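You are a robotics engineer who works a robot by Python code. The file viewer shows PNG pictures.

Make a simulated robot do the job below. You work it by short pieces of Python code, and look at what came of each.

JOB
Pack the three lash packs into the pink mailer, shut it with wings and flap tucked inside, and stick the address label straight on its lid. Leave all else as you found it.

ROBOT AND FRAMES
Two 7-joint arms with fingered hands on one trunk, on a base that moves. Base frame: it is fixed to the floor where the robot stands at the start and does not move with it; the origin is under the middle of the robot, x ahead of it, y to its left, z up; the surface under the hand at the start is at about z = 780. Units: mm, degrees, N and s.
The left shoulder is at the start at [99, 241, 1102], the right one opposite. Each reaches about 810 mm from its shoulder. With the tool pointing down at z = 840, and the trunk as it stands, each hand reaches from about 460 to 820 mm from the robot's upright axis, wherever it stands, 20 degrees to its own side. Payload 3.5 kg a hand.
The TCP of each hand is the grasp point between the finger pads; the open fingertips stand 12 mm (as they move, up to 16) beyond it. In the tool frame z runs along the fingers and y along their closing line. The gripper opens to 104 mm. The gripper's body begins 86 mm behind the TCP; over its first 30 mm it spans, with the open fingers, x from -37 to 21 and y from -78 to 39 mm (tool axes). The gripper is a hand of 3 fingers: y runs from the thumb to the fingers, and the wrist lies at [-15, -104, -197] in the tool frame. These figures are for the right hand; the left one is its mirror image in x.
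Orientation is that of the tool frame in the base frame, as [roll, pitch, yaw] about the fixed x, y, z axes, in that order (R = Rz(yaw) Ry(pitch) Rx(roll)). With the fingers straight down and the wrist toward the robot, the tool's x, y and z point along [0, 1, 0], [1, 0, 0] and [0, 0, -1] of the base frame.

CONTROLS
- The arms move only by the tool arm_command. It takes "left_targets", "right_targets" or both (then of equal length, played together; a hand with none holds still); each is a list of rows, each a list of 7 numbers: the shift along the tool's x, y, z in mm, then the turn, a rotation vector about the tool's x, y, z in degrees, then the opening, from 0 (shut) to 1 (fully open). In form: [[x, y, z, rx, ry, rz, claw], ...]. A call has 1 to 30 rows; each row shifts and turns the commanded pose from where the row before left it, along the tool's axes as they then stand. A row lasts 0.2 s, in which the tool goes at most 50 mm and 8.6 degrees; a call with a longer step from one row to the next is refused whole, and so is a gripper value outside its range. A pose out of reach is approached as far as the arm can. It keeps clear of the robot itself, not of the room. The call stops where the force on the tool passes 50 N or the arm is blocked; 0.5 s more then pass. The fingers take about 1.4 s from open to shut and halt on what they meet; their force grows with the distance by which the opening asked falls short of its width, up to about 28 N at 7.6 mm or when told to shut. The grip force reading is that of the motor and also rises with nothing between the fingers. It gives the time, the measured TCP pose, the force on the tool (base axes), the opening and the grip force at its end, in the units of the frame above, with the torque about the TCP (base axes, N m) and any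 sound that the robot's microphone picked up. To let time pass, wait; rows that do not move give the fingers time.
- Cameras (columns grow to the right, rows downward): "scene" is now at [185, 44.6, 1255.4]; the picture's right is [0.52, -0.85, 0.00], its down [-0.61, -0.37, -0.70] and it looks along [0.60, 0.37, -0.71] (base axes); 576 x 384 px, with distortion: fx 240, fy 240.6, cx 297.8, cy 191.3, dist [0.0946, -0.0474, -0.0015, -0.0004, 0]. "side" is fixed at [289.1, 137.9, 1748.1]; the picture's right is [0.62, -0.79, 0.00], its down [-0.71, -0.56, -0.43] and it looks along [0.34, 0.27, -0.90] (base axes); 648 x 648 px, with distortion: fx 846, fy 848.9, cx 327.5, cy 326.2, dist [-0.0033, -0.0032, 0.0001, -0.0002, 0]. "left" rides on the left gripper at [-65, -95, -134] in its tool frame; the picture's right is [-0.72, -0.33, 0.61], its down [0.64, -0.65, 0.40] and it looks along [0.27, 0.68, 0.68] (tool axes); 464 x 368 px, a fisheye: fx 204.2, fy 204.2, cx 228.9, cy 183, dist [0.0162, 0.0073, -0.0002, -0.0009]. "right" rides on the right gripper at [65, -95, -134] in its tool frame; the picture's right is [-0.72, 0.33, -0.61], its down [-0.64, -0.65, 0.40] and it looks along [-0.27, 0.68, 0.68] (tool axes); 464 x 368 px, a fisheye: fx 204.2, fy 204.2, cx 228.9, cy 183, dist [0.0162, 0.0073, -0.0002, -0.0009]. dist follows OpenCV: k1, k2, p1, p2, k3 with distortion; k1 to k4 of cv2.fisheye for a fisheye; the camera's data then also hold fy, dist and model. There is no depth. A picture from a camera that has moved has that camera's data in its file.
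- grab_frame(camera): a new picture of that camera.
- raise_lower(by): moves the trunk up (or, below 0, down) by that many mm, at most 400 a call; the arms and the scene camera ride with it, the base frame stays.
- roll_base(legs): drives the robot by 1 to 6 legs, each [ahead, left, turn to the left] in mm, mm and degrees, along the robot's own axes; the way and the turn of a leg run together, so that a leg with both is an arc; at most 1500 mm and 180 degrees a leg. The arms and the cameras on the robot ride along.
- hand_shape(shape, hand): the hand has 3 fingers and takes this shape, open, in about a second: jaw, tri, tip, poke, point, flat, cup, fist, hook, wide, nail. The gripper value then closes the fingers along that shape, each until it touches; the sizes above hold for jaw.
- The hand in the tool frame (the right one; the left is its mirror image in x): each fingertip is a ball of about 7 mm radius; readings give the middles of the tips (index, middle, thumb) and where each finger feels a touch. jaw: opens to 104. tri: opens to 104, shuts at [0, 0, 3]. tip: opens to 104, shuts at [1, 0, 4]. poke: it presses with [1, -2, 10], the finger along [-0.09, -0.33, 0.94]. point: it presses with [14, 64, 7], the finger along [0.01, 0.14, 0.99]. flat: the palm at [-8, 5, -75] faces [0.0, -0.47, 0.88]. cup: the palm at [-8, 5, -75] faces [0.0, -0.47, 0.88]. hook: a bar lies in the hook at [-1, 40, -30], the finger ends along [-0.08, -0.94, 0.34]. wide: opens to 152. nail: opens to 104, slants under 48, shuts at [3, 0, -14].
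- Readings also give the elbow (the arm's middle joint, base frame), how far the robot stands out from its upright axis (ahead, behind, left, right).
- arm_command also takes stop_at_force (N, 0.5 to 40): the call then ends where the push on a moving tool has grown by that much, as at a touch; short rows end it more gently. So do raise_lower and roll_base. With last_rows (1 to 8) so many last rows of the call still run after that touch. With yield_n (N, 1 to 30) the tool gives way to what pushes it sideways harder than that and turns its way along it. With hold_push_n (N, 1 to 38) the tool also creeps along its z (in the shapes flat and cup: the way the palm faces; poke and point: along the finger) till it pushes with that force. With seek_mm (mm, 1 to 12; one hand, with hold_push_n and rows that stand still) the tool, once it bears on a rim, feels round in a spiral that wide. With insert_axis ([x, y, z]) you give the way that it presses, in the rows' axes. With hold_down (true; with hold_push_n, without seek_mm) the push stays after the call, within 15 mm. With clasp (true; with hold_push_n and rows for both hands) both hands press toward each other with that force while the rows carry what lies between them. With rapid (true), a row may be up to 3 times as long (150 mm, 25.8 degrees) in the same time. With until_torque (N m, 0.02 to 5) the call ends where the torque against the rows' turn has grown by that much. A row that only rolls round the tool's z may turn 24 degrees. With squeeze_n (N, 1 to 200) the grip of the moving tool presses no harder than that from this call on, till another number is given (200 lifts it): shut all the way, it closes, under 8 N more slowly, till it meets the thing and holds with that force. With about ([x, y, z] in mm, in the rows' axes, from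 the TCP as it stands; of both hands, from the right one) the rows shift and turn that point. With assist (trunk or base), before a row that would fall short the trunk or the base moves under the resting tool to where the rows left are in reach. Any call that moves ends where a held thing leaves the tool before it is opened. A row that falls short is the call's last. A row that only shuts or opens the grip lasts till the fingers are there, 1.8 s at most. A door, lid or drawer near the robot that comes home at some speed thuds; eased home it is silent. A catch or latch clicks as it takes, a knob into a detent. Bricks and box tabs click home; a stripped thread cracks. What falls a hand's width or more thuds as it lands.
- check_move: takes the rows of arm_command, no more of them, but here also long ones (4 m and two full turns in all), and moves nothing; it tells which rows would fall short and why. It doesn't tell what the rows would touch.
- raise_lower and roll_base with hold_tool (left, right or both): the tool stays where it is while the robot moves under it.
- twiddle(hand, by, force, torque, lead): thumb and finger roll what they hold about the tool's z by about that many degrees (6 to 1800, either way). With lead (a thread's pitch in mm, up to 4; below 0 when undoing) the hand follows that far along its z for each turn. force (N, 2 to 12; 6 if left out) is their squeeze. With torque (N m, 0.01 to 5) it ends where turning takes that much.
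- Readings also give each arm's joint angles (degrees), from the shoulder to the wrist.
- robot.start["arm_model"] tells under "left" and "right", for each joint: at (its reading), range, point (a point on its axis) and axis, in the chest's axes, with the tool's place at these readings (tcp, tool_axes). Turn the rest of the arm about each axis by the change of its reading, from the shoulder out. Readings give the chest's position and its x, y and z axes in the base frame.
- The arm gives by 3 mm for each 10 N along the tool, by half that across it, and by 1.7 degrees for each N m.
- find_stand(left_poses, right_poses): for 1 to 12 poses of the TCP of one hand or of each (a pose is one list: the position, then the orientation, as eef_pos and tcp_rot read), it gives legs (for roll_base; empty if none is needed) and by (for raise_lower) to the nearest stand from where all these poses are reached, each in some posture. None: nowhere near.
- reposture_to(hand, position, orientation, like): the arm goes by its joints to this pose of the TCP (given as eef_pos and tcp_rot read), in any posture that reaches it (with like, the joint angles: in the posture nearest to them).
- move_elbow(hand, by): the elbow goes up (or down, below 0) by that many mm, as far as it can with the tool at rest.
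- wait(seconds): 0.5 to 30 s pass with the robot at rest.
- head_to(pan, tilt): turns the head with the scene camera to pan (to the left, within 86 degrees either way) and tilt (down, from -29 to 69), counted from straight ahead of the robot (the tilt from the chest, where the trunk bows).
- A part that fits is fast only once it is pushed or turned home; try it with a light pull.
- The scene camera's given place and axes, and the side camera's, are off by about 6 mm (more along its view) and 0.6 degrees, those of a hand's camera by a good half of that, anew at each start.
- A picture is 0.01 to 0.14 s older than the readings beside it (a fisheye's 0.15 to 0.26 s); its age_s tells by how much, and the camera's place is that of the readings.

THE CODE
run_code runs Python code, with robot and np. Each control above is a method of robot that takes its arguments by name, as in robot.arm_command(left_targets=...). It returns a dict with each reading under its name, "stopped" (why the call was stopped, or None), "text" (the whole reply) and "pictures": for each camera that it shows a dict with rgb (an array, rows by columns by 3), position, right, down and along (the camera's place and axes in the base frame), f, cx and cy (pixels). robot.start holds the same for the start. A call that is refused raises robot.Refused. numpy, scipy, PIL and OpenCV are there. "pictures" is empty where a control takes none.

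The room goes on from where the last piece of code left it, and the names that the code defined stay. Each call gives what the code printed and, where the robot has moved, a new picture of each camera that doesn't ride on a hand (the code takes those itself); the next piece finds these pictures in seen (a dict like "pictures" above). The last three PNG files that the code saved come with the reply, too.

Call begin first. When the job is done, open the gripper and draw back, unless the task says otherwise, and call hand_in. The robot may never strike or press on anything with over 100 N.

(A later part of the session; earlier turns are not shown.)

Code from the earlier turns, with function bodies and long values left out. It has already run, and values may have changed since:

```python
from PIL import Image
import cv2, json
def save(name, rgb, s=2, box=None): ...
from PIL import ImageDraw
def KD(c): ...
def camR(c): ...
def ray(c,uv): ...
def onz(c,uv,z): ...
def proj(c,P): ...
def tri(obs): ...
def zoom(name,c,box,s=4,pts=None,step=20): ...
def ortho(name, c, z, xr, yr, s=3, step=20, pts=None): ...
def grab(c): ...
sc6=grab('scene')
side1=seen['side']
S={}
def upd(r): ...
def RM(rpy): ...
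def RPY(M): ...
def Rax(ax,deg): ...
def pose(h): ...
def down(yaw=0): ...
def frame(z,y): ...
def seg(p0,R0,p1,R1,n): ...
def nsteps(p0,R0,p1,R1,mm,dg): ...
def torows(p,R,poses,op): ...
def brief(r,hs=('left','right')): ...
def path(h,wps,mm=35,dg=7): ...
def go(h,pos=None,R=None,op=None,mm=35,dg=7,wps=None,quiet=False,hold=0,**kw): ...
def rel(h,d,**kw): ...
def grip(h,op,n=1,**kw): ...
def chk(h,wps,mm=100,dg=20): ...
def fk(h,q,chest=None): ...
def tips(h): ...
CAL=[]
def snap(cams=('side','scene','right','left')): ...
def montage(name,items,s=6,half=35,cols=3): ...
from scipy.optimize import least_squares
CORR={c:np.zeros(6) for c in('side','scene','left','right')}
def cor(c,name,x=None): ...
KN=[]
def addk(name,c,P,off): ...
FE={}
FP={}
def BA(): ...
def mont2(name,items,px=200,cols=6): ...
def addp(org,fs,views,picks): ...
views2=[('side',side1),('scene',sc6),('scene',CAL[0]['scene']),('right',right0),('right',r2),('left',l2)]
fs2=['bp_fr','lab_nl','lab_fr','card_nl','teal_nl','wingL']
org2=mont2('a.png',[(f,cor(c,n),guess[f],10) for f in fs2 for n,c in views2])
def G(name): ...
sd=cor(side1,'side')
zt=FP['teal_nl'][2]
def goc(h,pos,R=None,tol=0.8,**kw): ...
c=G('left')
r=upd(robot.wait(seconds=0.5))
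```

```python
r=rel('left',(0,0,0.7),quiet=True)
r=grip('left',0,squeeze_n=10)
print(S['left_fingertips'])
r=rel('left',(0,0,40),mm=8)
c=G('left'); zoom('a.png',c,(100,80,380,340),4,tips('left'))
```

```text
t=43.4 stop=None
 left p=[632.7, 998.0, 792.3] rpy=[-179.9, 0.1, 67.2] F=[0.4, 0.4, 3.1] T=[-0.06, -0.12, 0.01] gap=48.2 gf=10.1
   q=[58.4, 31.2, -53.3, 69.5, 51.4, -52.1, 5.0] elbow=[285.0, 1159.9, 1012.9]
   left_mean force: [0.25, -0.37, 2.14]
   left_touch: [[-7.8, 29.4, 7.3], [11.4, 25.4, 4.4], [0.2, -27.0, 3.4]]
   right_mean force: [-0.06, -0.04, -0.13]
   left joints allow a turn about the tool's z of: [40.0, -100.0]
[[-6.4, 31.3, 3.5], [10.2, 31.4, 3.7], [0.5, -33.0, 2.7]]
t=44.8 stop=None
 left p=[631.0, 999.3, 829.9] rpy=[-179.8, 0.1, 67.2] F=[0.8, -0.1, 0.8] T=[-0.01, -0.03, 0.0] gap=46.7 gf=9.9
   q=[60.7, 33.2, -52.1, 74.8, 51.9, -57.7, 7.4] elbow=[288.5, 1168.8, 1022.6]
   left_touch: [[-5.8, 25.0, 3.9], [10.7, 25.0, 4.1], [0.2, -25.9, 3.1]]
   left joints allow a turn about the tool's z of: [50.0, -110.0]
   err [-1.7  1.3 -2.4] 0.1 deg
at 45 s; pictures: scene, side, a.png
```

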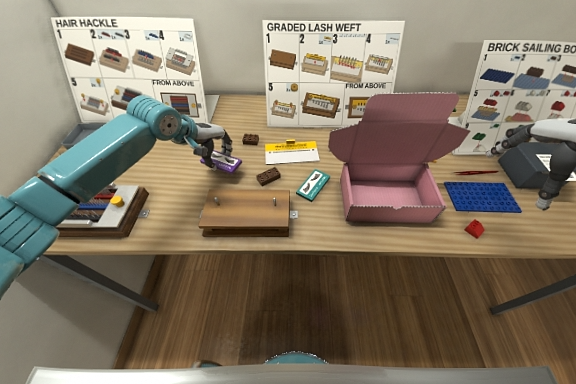

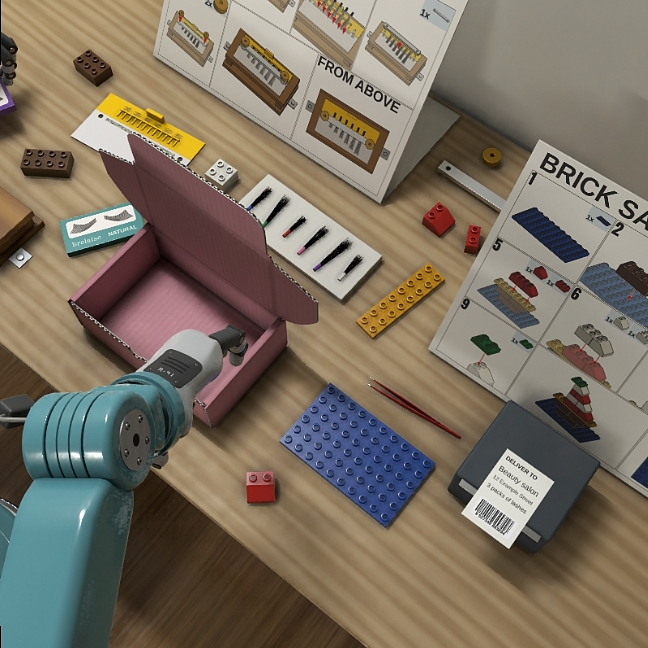

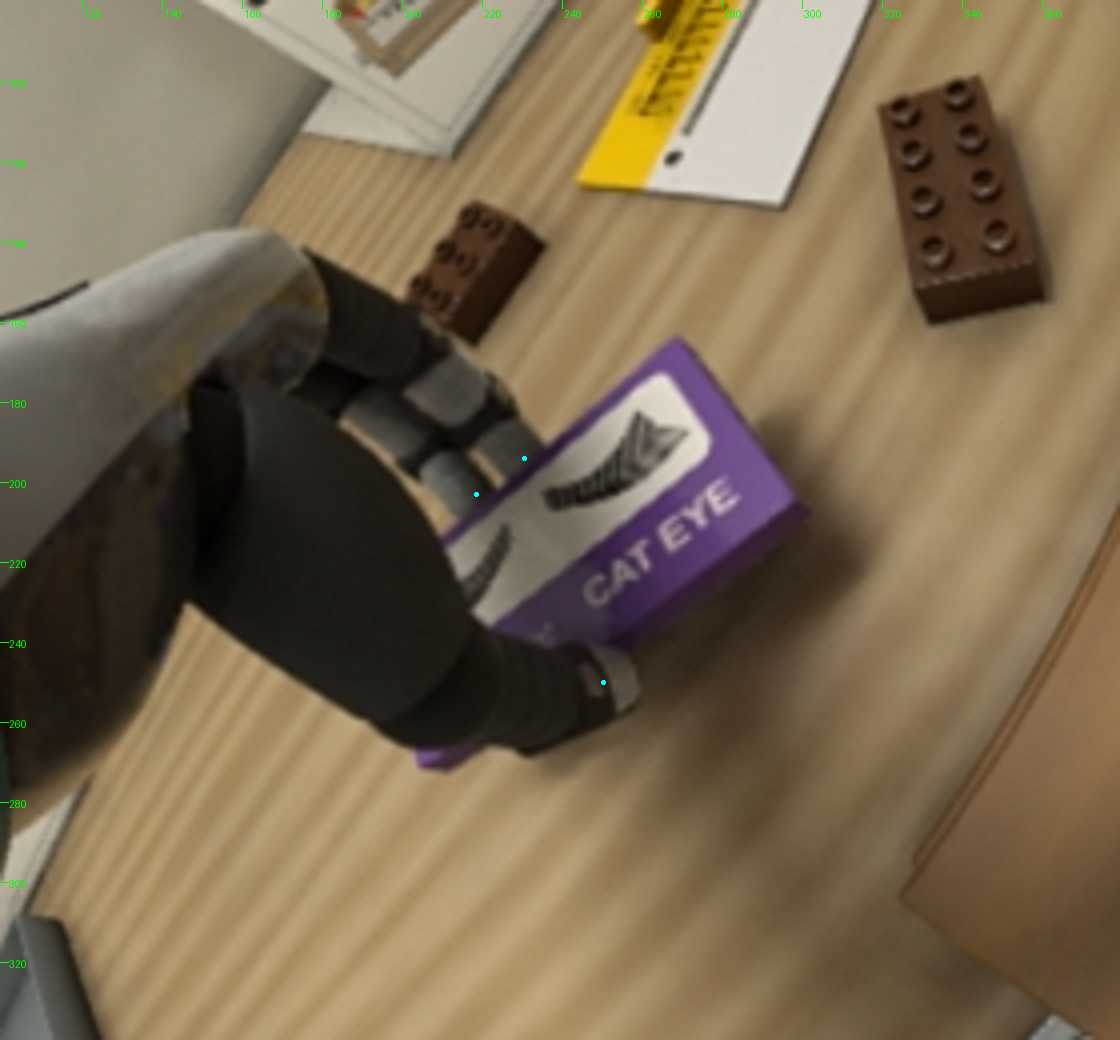

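```python
r=go('left',(520,960,980),down(-10),mm=25,quiet=True)
ZP={'card_nl':782,'bp_nl':786.4,'bp_fl':786.4,'bp_fr':786.4,'teal_nl':791}
def BA(verbose=True):
    names=list(CORR); fn=list(FE)
    for f in fn:
        FP[f]=tri([(cor(c,n),uv) for n,c,uv in FE[f]])[0]
    x0=np.concatenate([CORR[n] for n in names]+[FP[f] for f in fn])
    def res(x):
        out=[]; X={n:x[6*i:6*i+6] for i,n in enumerate(names)}; cache={}
        def cc(c,n):
            if id(c) not in cache: cache[id(c)]=cor(c,n,X[n])
            return cache[id(c)]
        for n in names:
            k=1 if n in('side','scene') else .55
            out+=list(X[n]/(k*np.array([6,6,10,.6,.6,.6])))
        for n,c,P,uv in KN: out+=list((proj(cc(c,n),P)[0]-uv)/0.8)
        for i,f in enumerate(fn):
            P=x[24+3*i:27+3*i]
            if f in ZP: out.append((P[2]-ZP[f])/1.0)
            for n,c,uv in FE[f]: out+=list((proj(cc(c,n),P)[0]-np.array(uv))/0.5)
        return np.array(out)
    s=least_squares(res,x0,loss='soft_l1',f_scale=2)
    for i,n in enumerate(names): CORR[n]=s.x[6*i:6*i+6]; print(n,np.round(CORR[n],2).tolist())
    for i,f in enumerate(fn):
        FP[f]=s.x[24+3*i:27+3*i]; print(f,FP[f],np.array([np.linalg.norm(proj(cor(c,n),FP[f])[0]-uv) for n,c,uv in FE[f]]))
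    print('known',np.array([np.linalg.norm(proj(cor(c,n),P)[0]-uv) for n,c,P,uv in KN]))
# fingertips in hand cameras
cl=c['raw']
BA()
sd=cor(side1,'side'); cr=cor(CAL[2]['right'],'right'); s6=cor(sc6,'scene'); s0=cor(CAL[0]['scene'],'scene')
ortho('a.png',sd,FP['box_nr'][2],(440,640),(400,700),4,20)
ortho('b.png',sd,780,(440,640),(400,700),4,20)
def plane_hit(c,uv,p0,n):
    d=ray(c,uv);o=np.array(c['position']);n=np.array(n,float);return o+d*((np.array(p0)-o)@n)/(d@n)
def planeview(name,c,O,U,V,ur,vr,s=4,step=20):
    # picture of plane O+u*U+v*V ; u to the right, v up
    us=np.arange(ur[0],ur[1],1/s); vs=np.arange(vr[1],vr[0],-1/s)
    Vv,Uu=np.meshgrid(vs,us,indexing='ij')
    P=np.array(O,float)+Uu.reshape(-1,1)*np.array(U,float)+Vv.reshape(-1,1)*np.array(V,float)
    uv=proj(c,P).astype(np.float32)
    o=cv2.remap(np.asarray(c['rgb']).astype(np.uint8),uv[:,0].reshape(Uu.shape),uv[:,1].reshape(Uu.shape),cv2.INTER_CUBIC)
    im=Image.fromarray(o); d=ImageDraw.Draw(im)
    for v in range(int(vr[0]//step+1)*step,int(vr[1]),step):
        r=(vr[1]-v)*s; d.text((2,r-4),str(v),fill=(0,255,0))
        for u in range(int(ur[0]//step+1)*step,int(ur[1]),step):
            q=(u-ur[0])*s; d.point([(q,r),(q+1,r),(q-1,r),(q,r+1),(q,r-1)],fill=(0,255,0))
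    for u in range(int(ur[0]//step+1)*step,int(ur[1]),step): d.text(((u-ur[0])*s-6,2),str(u),fill=(0,255,0))
    im.save(name)
def z4(u,v): return (50+u/4-.5,110+v/4-.5)
def z10(u,v): return (310+u/10-.5,145+v/10-.5)
print('lid TR',tri([(sd,z4(870,580)),(s6,z10(922,268))]))
print('lid TL',tri([(sd,z4(335,212)),(s6,z10(305,266))]))
print('wingL',tri([(sd,z4(200,165)),(s6,z10(110,318))]))
print('wingR',tri([(sd,z4(1070,772)),(s6,z10(1092,328))]))
print('wingR2',tri([(sd,z4(1070,845)),(s6,z10(1050,397))]))
```

```text
side [-1.04, 3.91, -0.11, -0.17, 0.6, -0.23]
scene [1.38, 6.3, -12.5, -0.65, 0.57, -0.06]
left [0.51, 1.04, -6.47, -0.28, 0.0, 0.21]
right [2.73, 3.34, 0.8, -0.01, 0.43, 0.15]
bp_nl [498.9 362.4 785.7] [0.2 0.1 0.3 0.3 0.5 0.6]
bp_fl [594.8 359.9 786.1] [0.2 0.4 0.2 0.4 0.4 0.2]
box_nr [462.2 434.2 853.7] [0.9 0.7 0.2 0.5 0.6 0.3]
box_nl [462.9 652.3 853.4] [0.5 0.6 0.6 0.3 0.7]
sign_tl [ 856.7  295.6 1045. ] [0.3 0.2 0.2 0.  0.2 0.3]
wingR [602.6 386.  957.6] [0.1 0.8 0.8 1.6 0.4]
bp_fr [590.4 200.8 786.9] [0.1 0.4 0.3 0.3 0.1]
lab_nl [540.2 144.5 857.5] [0.5 0.4 0.6 0.4 0.8]
lab_fr [629.8  84.1 859.7] [0.3 0.3 0.3 0.3 0.8]
card_nl [663.2 877.1 781.9] [0.1 0.1 0.5 0.3 0.2]
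teal_nl [551.1 782.1 790.1] [0.3 0.3 0.4 0.4 0.3]
known [0.7 0.6 1.  0.7 0.7 0.9 0.4 1.3 1.2 1.  0.6 1.3 1.  1.7]
lid TR (array([599.9, 450. , 989.5]), array([0.4, 0.4]))
lid TL (array([601.4, 641.1, 985.7]), array([1., 1.]))
wingL (array([601.1, 700.7, 959. ]), array([1.8, 1.8]))
wingR (array([601.2, 385.2, 959. ]), array([0.2, 0.2]))
wingR2 (array([599.9, 383.8, 922.9]), array([1.8, 1.8]))
at 47 s; pictures: scene, side, a.png, b.png
```

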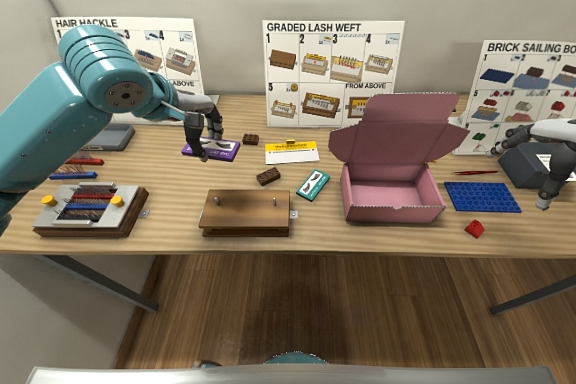

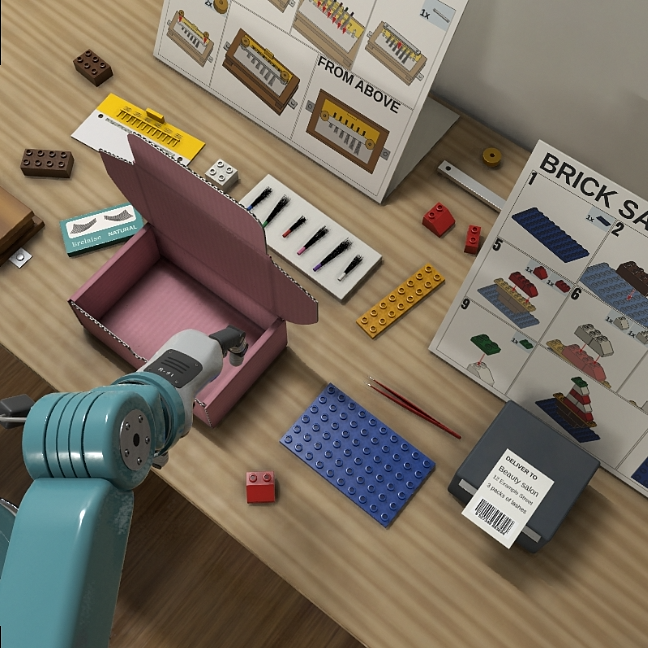

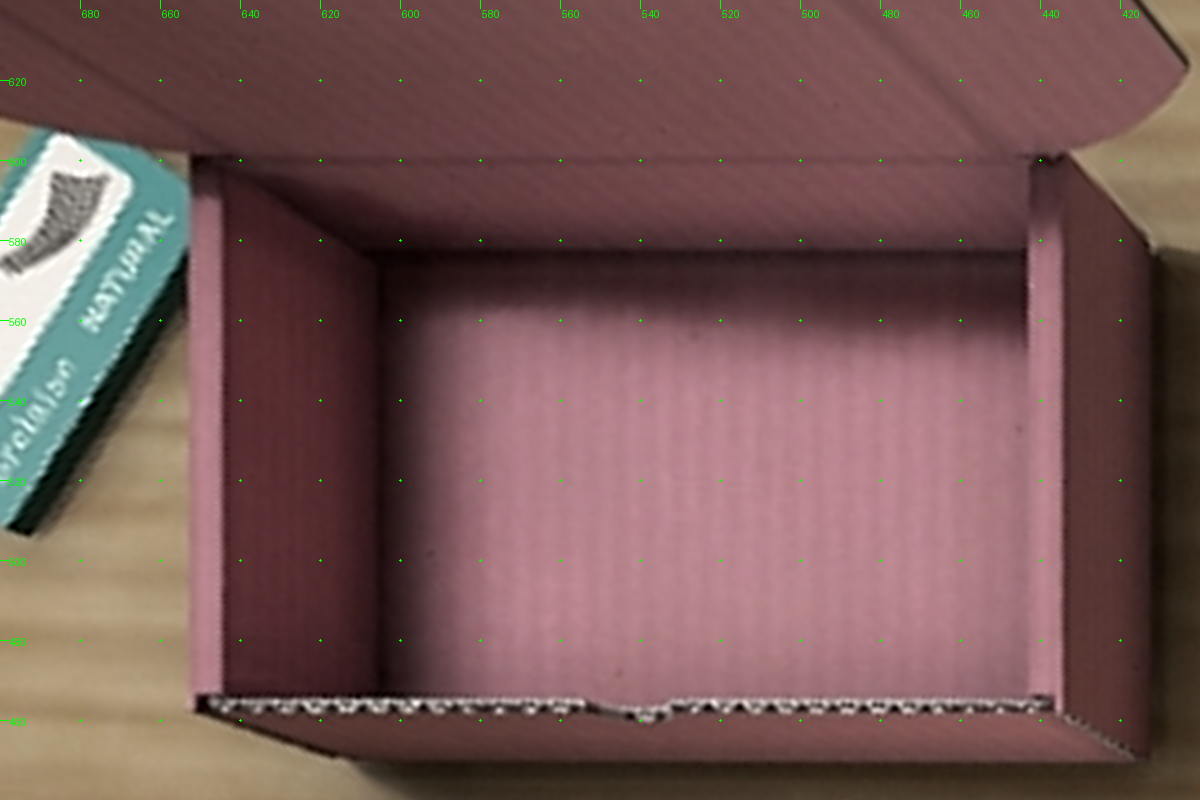

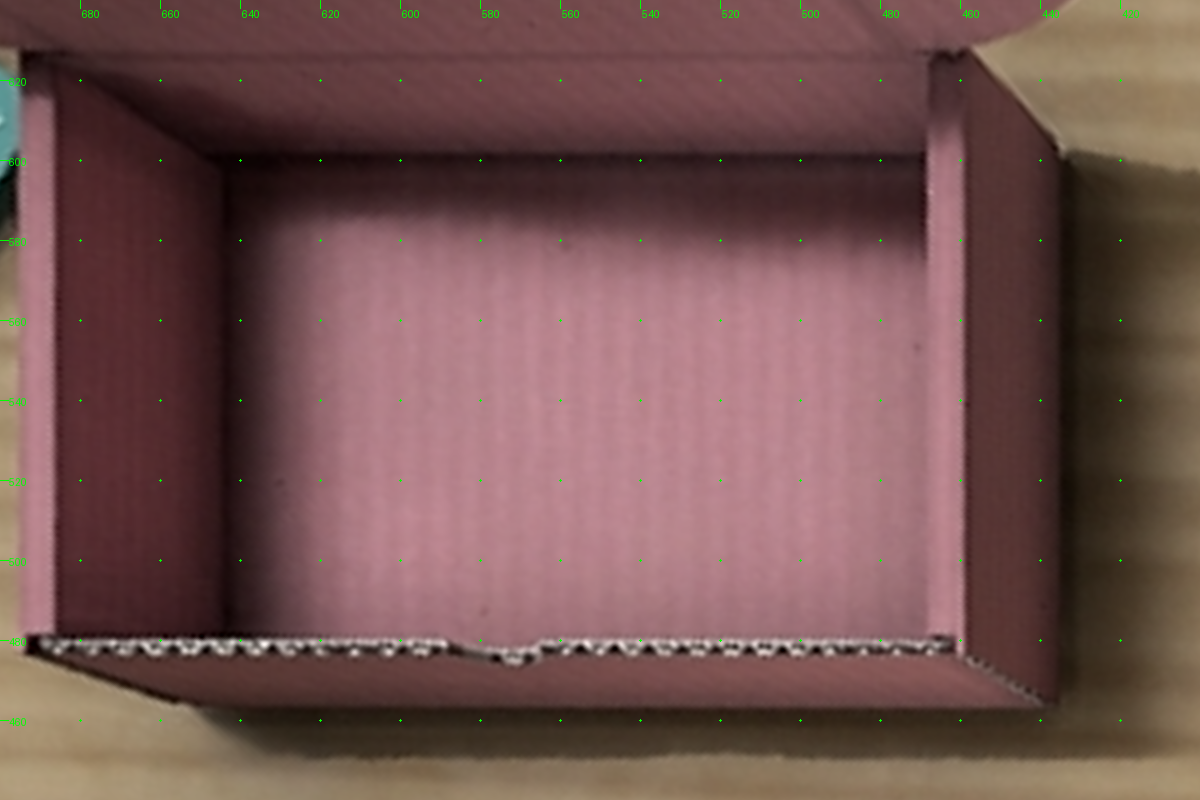

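```python
planeview('a.png',sd,(600.3,543.5,853.5),(0,-1,0),(0,0,1),(-175,175),(-30,220),3.5,20)
ortho('b.png',sd,791,(500,660),(660,820),5,20)
ta=np.array([np.cos(np.radians(-33.4)),np.sin(np.radians(-33.4)),0]); tc=np.array([582,732,0.])
Rt=down(56.6); Rt=Rax(Rt[:,1],-8)@Rt
print(Rt, Rt@np.array([-15,-104,-197]))
pt=tc-15*ta+np.array([0,0,793])
chk('right',[((430,700,1000),down(40)),(pt-Rt[:,2]*80+np.array([-40,25,0]),Rt),(pt,Rt)])
```

```text
[[-0.8  0.6  0.1]
 [ 0.5  0.8 -0.1]
 [-0.1  0.  -1. ]] [-67.7 -79.9 197.2]
every row is in reach
right fingertips at the last pose, as now bent (base frame): [[596.0, 792.0, 788.0], [610.0, 784.0, 790.0], [536.0, 691.0, 790.0]]
at 47 s; pictures: scene, side, a.png, b.png
```

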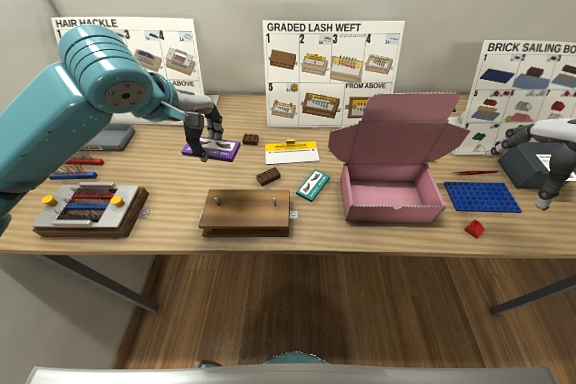

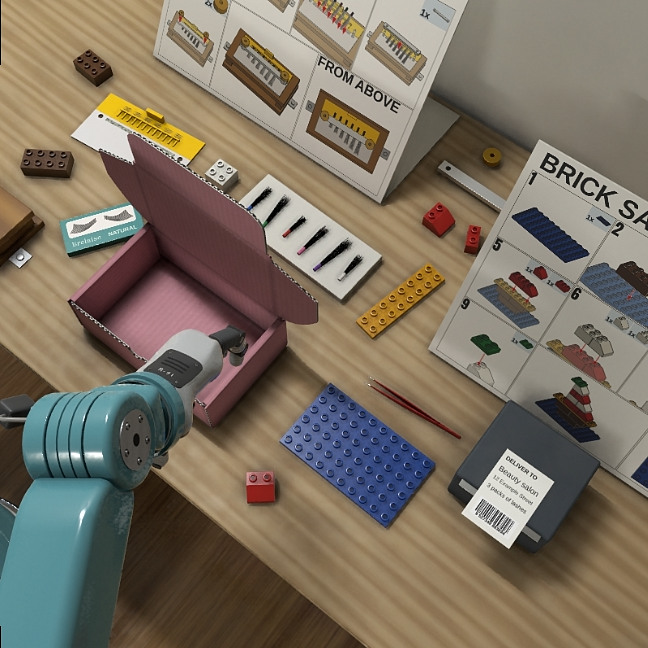

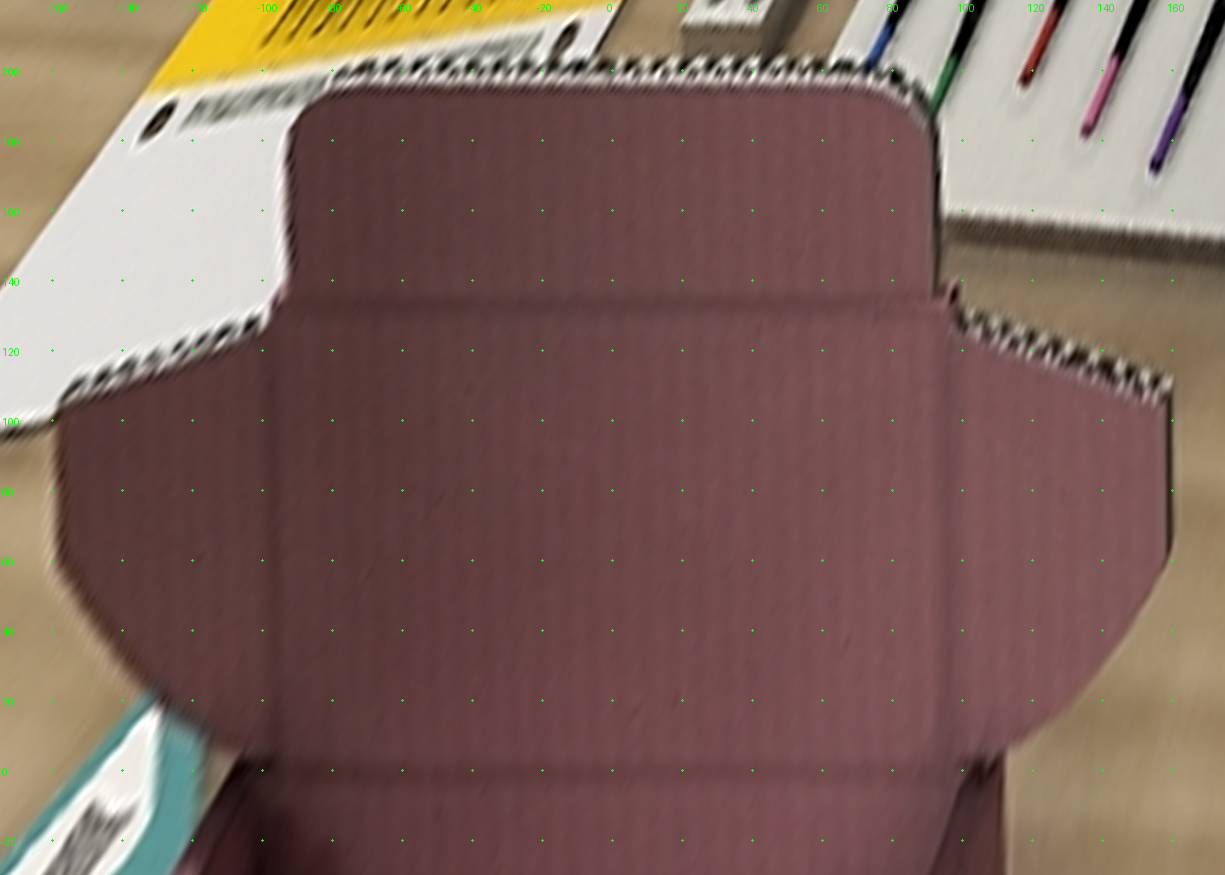

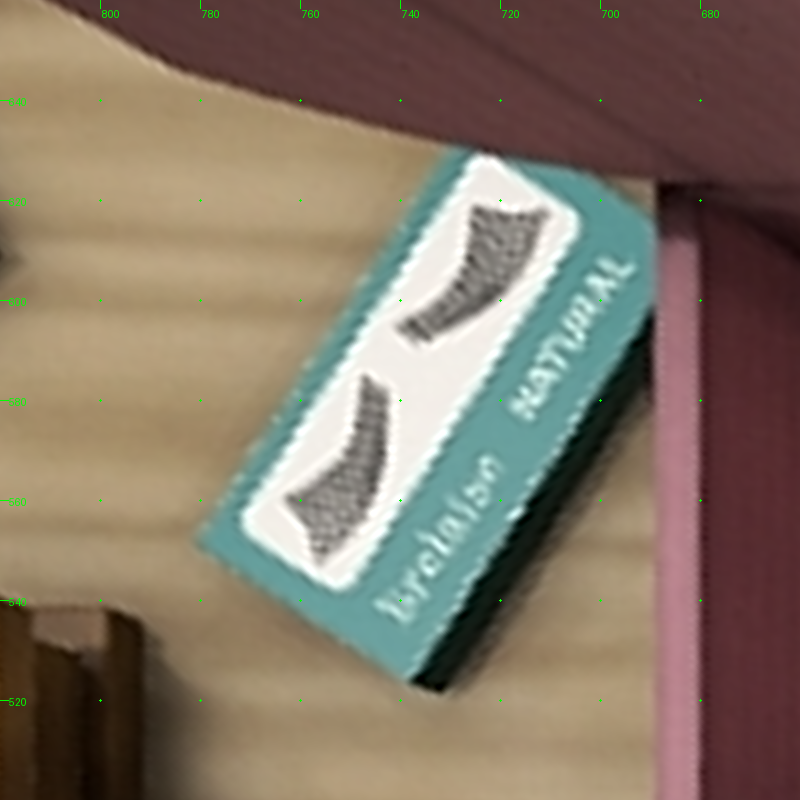

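```python
pt=np.array([582,731,0.])-15*ta+np.array([0,0,793])
r=go('right',wps=[((430,700,1000),down(40)),(pt+np.array([-30,15,90]),Rt),(pt+np.array([0,0,35]),Rt)],op=0.66,mm=25)
r=goc('right',pt+np.array([0,0,25]),Rt)
c=G('right'); zoom('a.png',c,(60,60,400,340),3.5,tips('right'))
ortho('b.png',c,791,(500,660),(660,820),5,20,pts=tips('right'))
```

```text
t=52.1 stop=None
 right p=[567.8, 738.3, 827.8] rpy=[179.9, 8.1, 146.8] F=[0.3, 0.1, 0.1] T=[-0.02, -0.04, -0.03] gap=70.0 gf=0.0
   q=[80.2, 26.7, -90.8, 85.3, -118.9, 43.5, -172.3] elbow=[341.1, 432.3, 1082.6]
   left_touch: [[-6.4, 25.8, 4.2], [10.1, 25.2, 4.2], [0.1, -26.7, 2.3]]
   right joints allow a turn about the tool's z of: [140.0, 0.0]
   err [-1.7 -1.  -0.2] 0.3 deg
t=53.3 stop=None
 right p=[569.3, 739.2, 817.7] rpy=[-179.8, 7.8, 146.3] F=[0.7, 0.1, -0.9] T=[-0.03, 0.01, 0.03] gap=70.0 gf=0.1
   q=[79.2, 25.6, -90.9, 83.3, -119.0, 42.8, -172.5] elbow=[342.9, 437.7, 1080.3]
   left_touch: [[-6.5, 25.2, 3.6], [9.8, 25.0, 3.6], [0.4, -26.6, 3.0]]
   right joints allow a turn about the tool's z of: [140.0, 0.0]
at 53 s; pictures: scene, side, a.png, b.png
```

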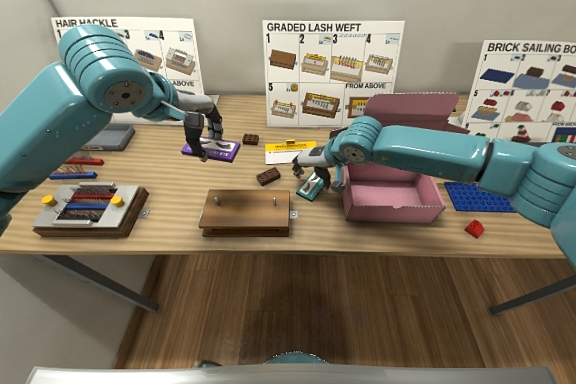

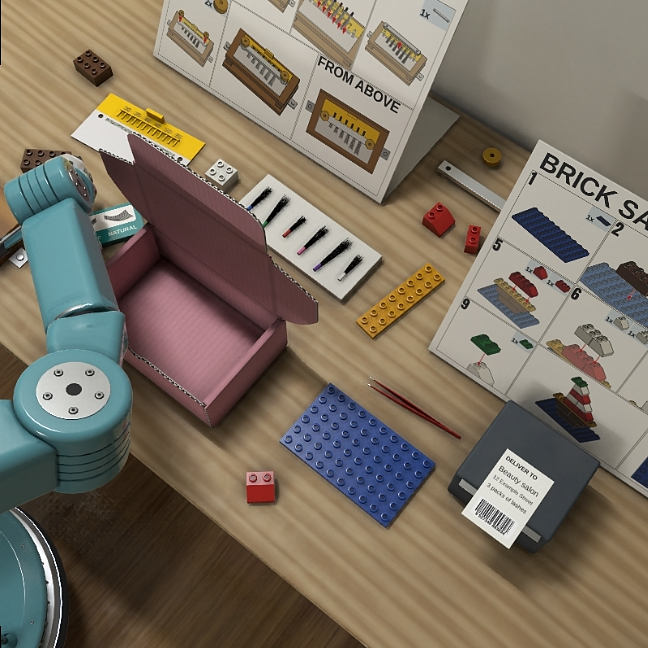

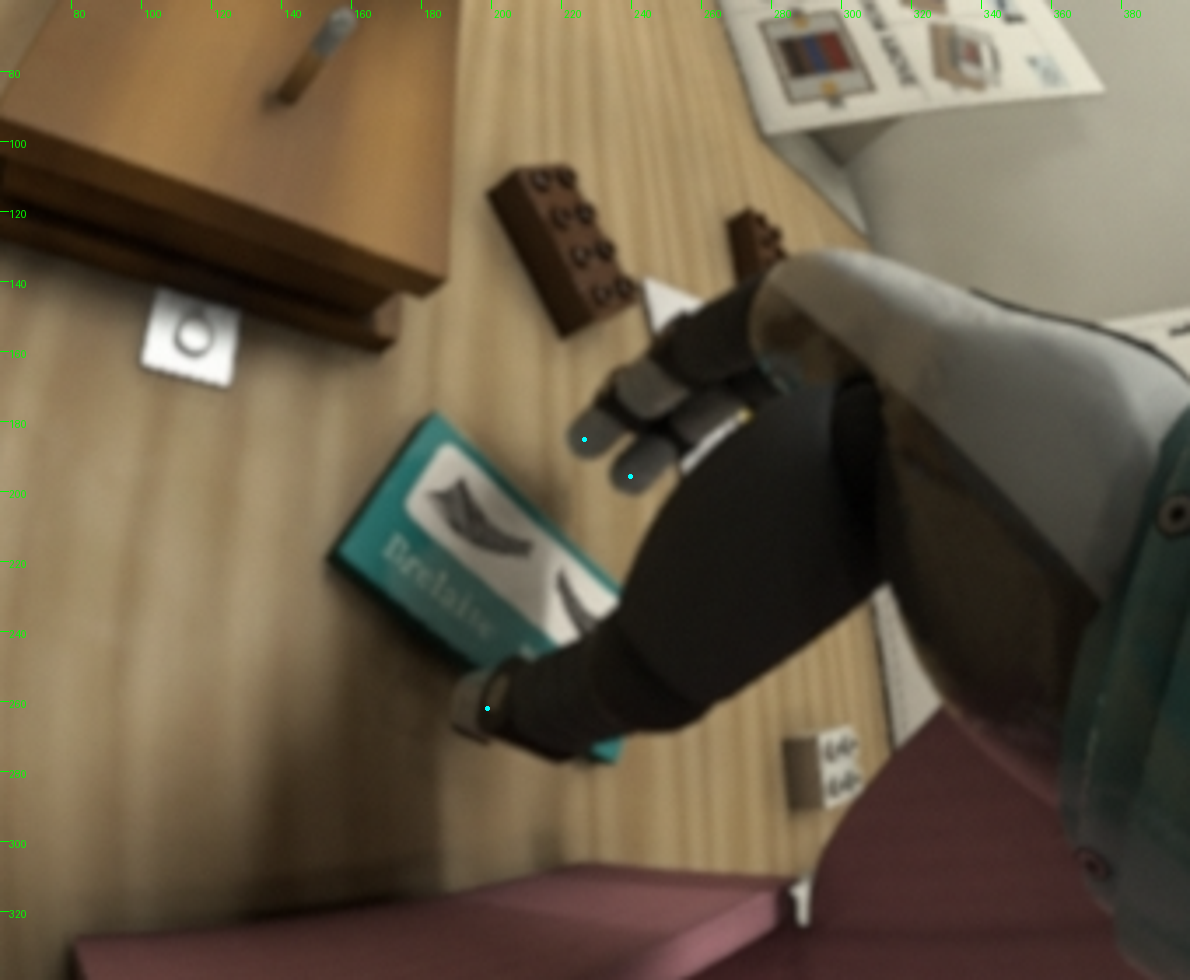

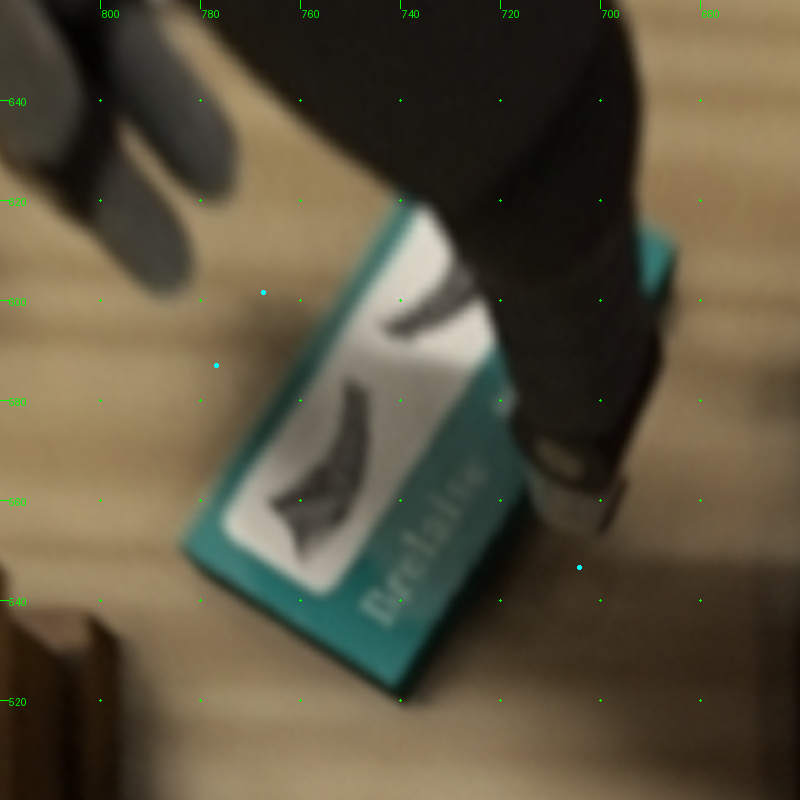

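```python
pt=pt+np.array([0.5,1.5,0])
r=go('right',pt+np.array([0,0,6]),Rt,mm=10,quiet=True)
r=go('right',pt+np.array([0,0,-6]),Rt,mm=2,stop_at_force=2.5)
r=rel('right',(0,0,0.7),quiet=True)
r=grip('right',0,squeeze_n=10)
r=rel('right',(-8,5,40),mm=8)
c=G('right'); zoom('a.png',c,(60,60,400,340),3.5,tips('right'))
```

```text
t=55.6 stop=stopped in row 5 (right hand): the force on the tool changed by as much as was asked; the commanded pose now lies on the row's line, as far along as the tool got
 right p=[571.2, 741.4, 792.6] rpy=[-180.0, 8.0, 146.5] F=[0.1, -0.6, 1.1] T=[0.04, -0.02, -0.04] gap=70.0 gf=0.0
   q=[82.5, 23.2, -100.9, 79.3, -117.2, 34.6, -169.5] elbow=[348.2, 448.6, 1089.7]
   left_touch: [[-5.7, 24.9, 4.0], [10.4, 24.8, 4.3], [-1.0, -26.3, 2.6]]
   right_touch: [[10.3, 44.1, 12.3], None, None]
   right joints allow a turn about the tool's z of: [130.0, 0.0]
   stopped in row 5 (right hand): the force on the tool changed by as much as was asked; the commanded pose now lies on the row's line, as far along as the tool got
   err [1.2 0.6 5.6] 0.1 deg
t=58.0 stop=None
 right p=[570.2, 741.7, 793.3] rpy=[180.0, 7.9, 146.7] F=[-0.8, 0.5, 0.4] T=[0.0, -0.03, -0.01] gap=44.6 gf=10.4
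   q=[83.4, 23.2, -102.3, 79.7, -117.0, 33.9, -168.4] elbow=[349.0, 447.7, 1094.5]
   left_mean force: [-0.05, -0.03, -0.17]
   left_touch: [[-6.0, 25.4, 4.2], [9.4, 24.8, 3.6], [-0.6, -27.1, 2.9]]
   right_mean force: [0.27, 0.13, 0.62]
   right_touch: [[7.6, 25.3, 5.2], [-11.5, 24.5, 4.0], [0.2, -28.4, 3.2]]
   right joints allow a turn about the tool's z of: [140.0, 0.0]
t=59.7 stop=None
 right p=[561.9, 747.6, 833.9] rpy=[-179.9, 7.9, 146.7] F=[0.6, 0.2, 0.2] T=[0.0, 0.02, -0.04] gap=45.1 gf=9.9
   q=[87.4, 25.0, -100.9, 86.3, -117.2, 38.9, -164.7] elbow=[352.3, 438.6, 1113.4]
   left_touch: [[-5.2, 25.0, 3.6], [10.9, 24.9, 2.8], [0.0, -27.1, 3.1]]
   right_touch: [[6.0, 22.9, 4.3], [-11.1, 23.8, 4.3], [-0.2, -27.9, 3.5]]
   right joints allow a turn about the tool's z of: [140.0, 0.0]
   err [-0.3  0.9  0.6] 0.1 deg
at 60 s; pictures: scene, side, a.png
```

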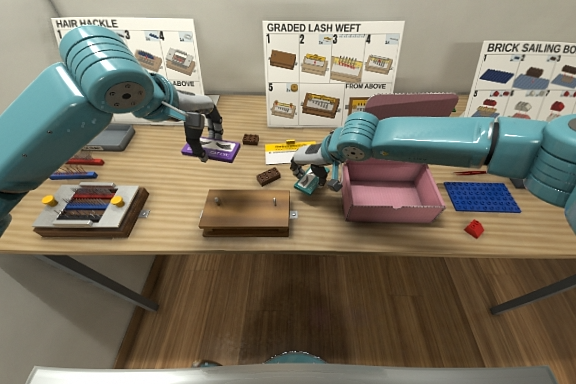

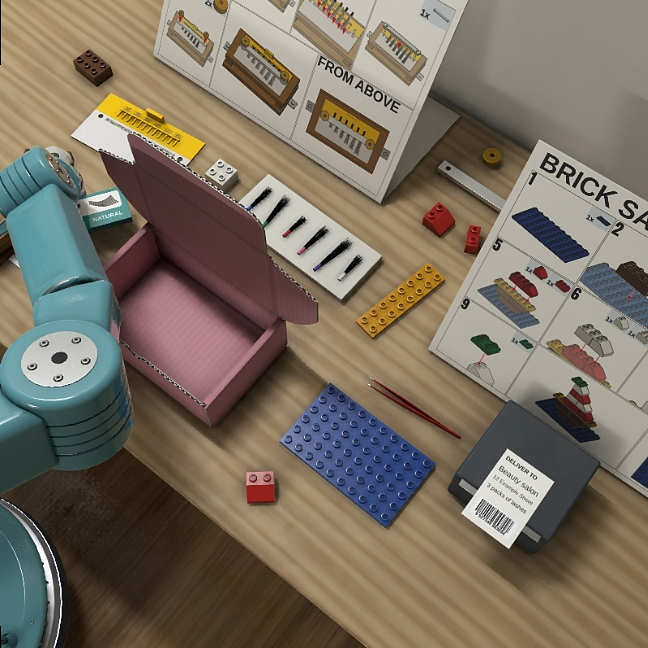

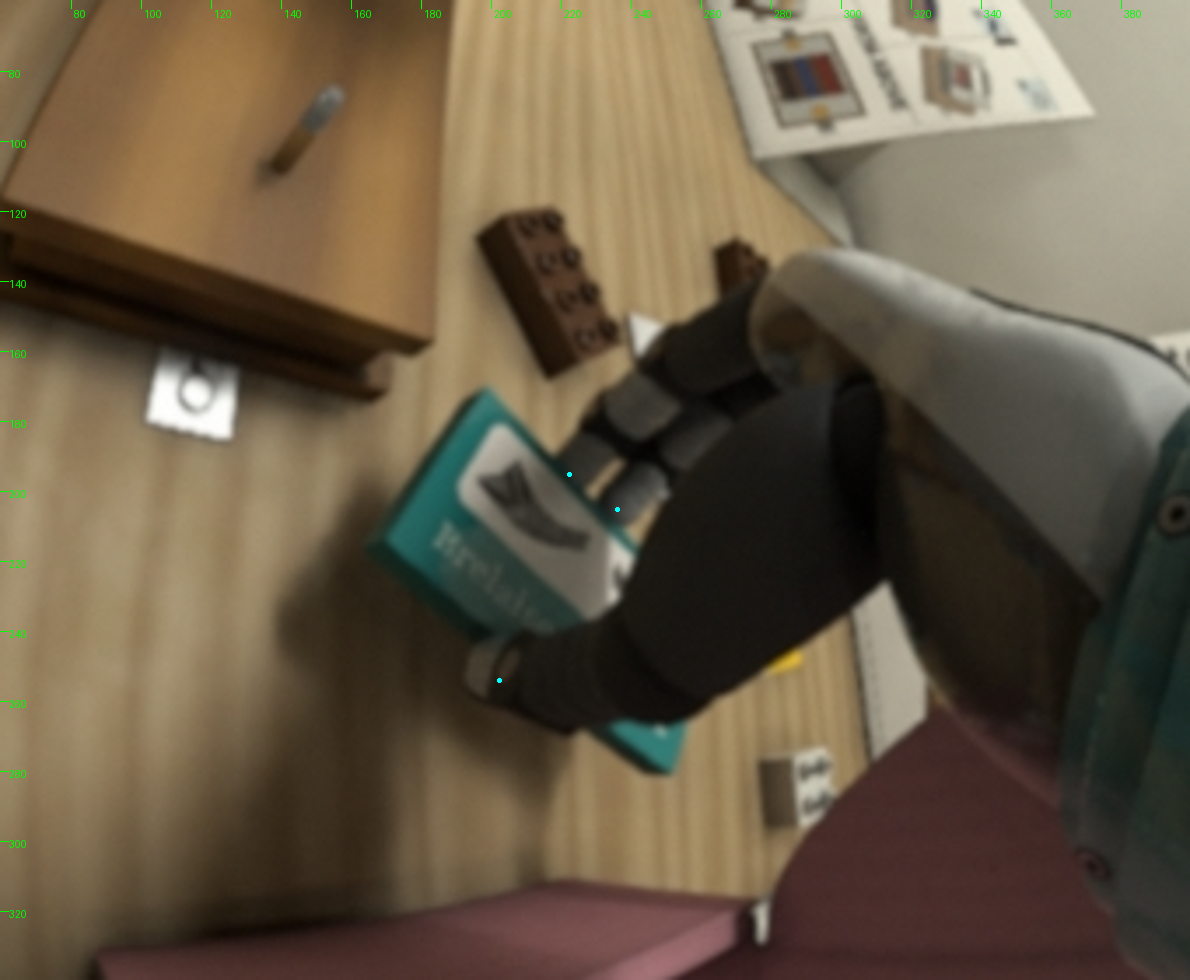

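```python
Rp=Rax([1,0,0],-8)@down(0); print(Rp, Rax([0,0,1],-56.6)@Rt)
Rp=Rax([0,0,1],-56.6)@Rt
r=go('right',wps=[((505,770,890),Rt),((480,740,920),Rax([0,0,1],-30)@Rt),((490,600,920),Rp),((535,558.5,890),Rp)],mm=20,dg=5)
c=G('right'); zoom('a.png',c,(40,40,420,360),3,tips('right'))
```

```text
[[ 0.   1.   0. ]
 [ 1.  -0.  -0.1]
 [-0.1  0.  -1. ]] [[ 0.   1.   0. ]
 [ 1.  -0.  -0.1]
 [-0.1  0.  -1. ]]
t=64.8 stop=None
 right p=[534.8, 559.3, 889.2] rpy=[179.9, 8.2, 90.0] F=[0.5, 0.5, 0.0] T=[-0.02, -0.01, -0.02] gap=45.1 gf=9.9
   q=[88.8, 48.8, -94.8, 112.6, -138.9, 74.7, -108.9] elbow=[290.9, 332.8, 1135.0]
   left_touch: [[-5.8, 24.9, 4.2], [10.9, 24.8, 3.7], [-0.7, -26.5, 2.0]]
   right_touch: [[6.0, 23.4, 3.7], [-10.7, 23.5, 3.4], [-0.3, -28.1, 3.2]]
   right joints allow a turn about the tool's z of: [300.0, -40.0]
   err [-0.2  0.8 -0.8] 0.2 deg
at 65 s; pictures: scene, side, a.png
```

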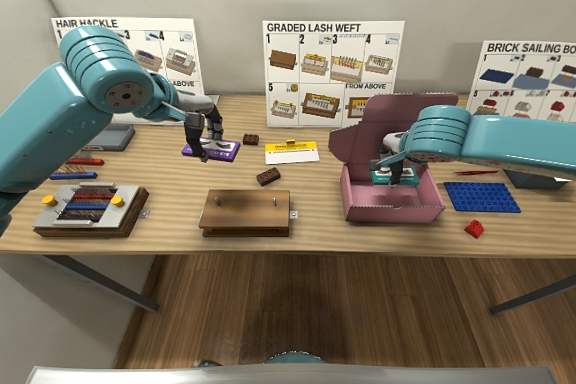

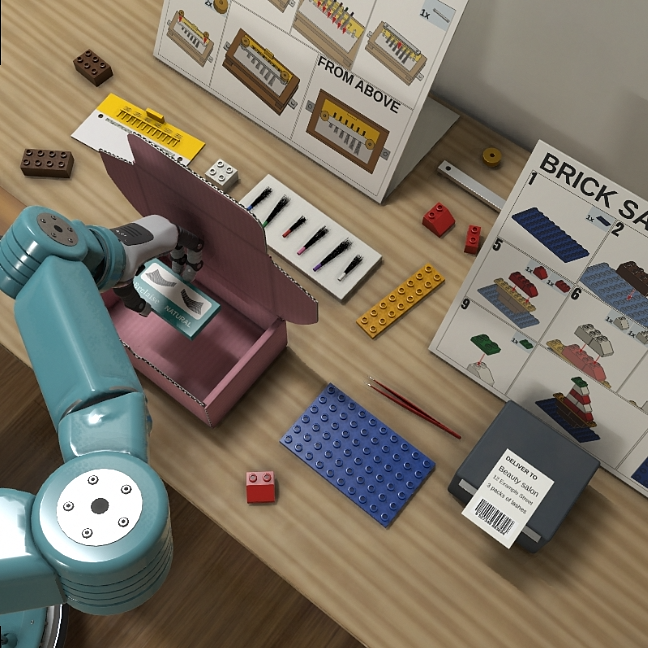

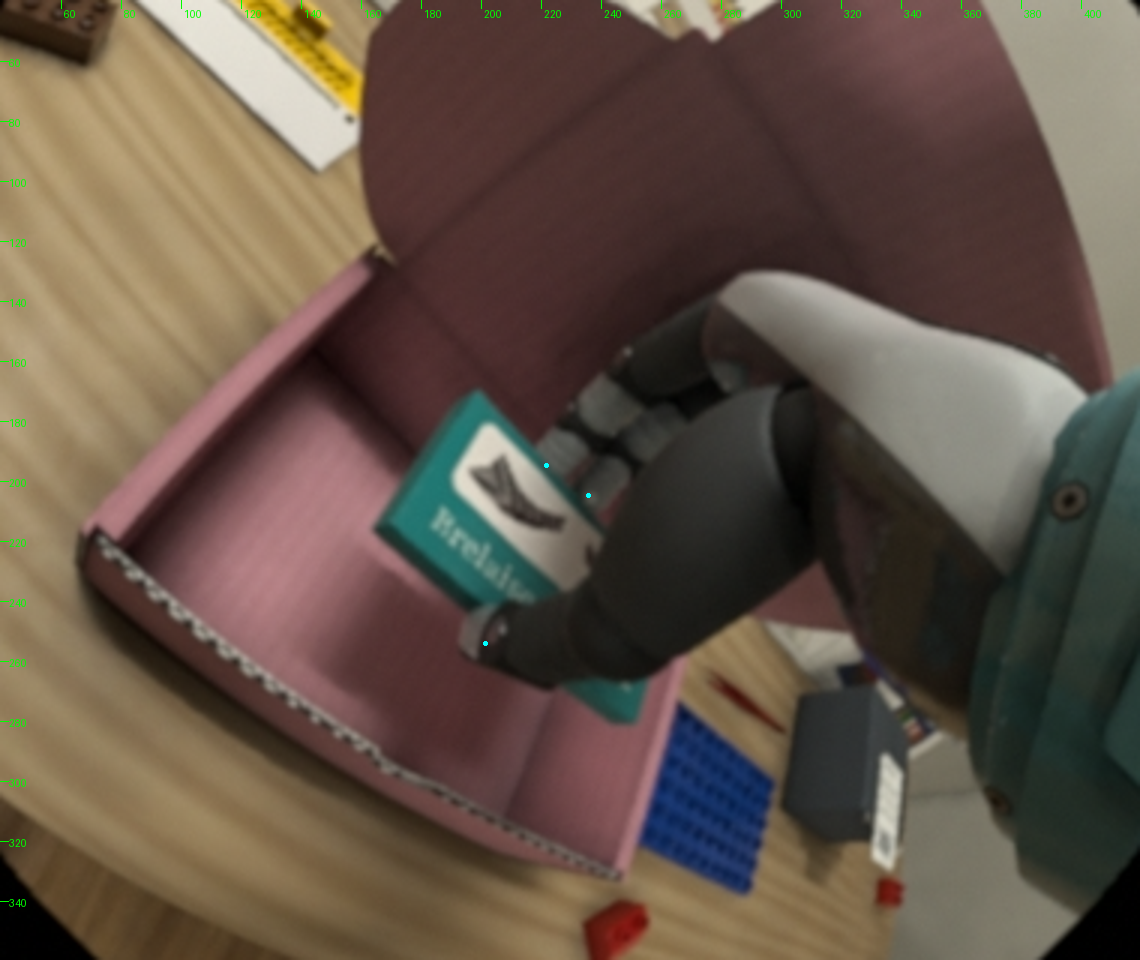

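```python
r=go('right',(537,558.5,808),Rp,mm=10,stop_at_force=4)
r=go('right',(537,558.5,790),Rp,mm=2,stop_at_force=2.5)
c=G('right'); zoom('a.png',c,(40,40,420,360),3,tips('right'))
```

```text
t=68.5 stop=None
 right p=[536.7, 558.8, 808.8] rpy=[-179.9, 7.6, 89.9] F=[-0.5, 0.0, -0.6] T=[-0.03, 0.06, -0.01] gap=45.1 gf=9.8
   q=[81.3, 45.8, -99.7, 105.7, -148.4, 66.7, -103.6] elbow=[293.8, 343.7, 1100.1]
   left_touch: [[-5.9, 24.6, 3.4], [11.3, 24.5, 4.1], [-0.9, -26.9, 2.7]]
   right_touch: [[5.9, 24.2, 4.1], [-11.3, 24.0, 3.9], [0.8, -28.1, 2.7]]
   right joints allow a turn about the tool's z of: [140.0, -40.0]
   err [-0.3  0.3  0.8] 0.4 deg
t=70.6 stop=stopped in row 8 (right hand): the force on the tool changed by as much as was asked; the commanded pose now lies on the row's line, as far along as the tool got
 right p=[537.2, 558.3, 795.7] rpy=[180.0, 7.7, 89.9] F=[0.6, -0.5, 0.7] T=[-0.03, -0.02, 0.0] gap=45.1 gf=10.6
   q=[79.9, 45.2, -100.1, 104.2, -149.9, 65.5, -102.9] elbow=[295.6, 346.9, 1094.5]
   left_touch: [[-6.3, 25.2, 3.1], [11.0, 25.3, 3.8], [0.5, -26.8, 3.3]]
   right_touch: [[5.7, 23.4, 4.7], [-9.8, 23.2, 4.4], [0.3, -28.2, 3.5]]
   right joints allow a turn about the tool's z of: [140.0, -40.0]
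   stopped in row 8 (right hand): the force on the tool changed by as much as was asked; the commanded pose now lies on the row's line, as far along as the tool got
   err [ 0.2 -0.2  5.7] 0.3 deg
at 71 s; pictures: scene, side, a.png
```

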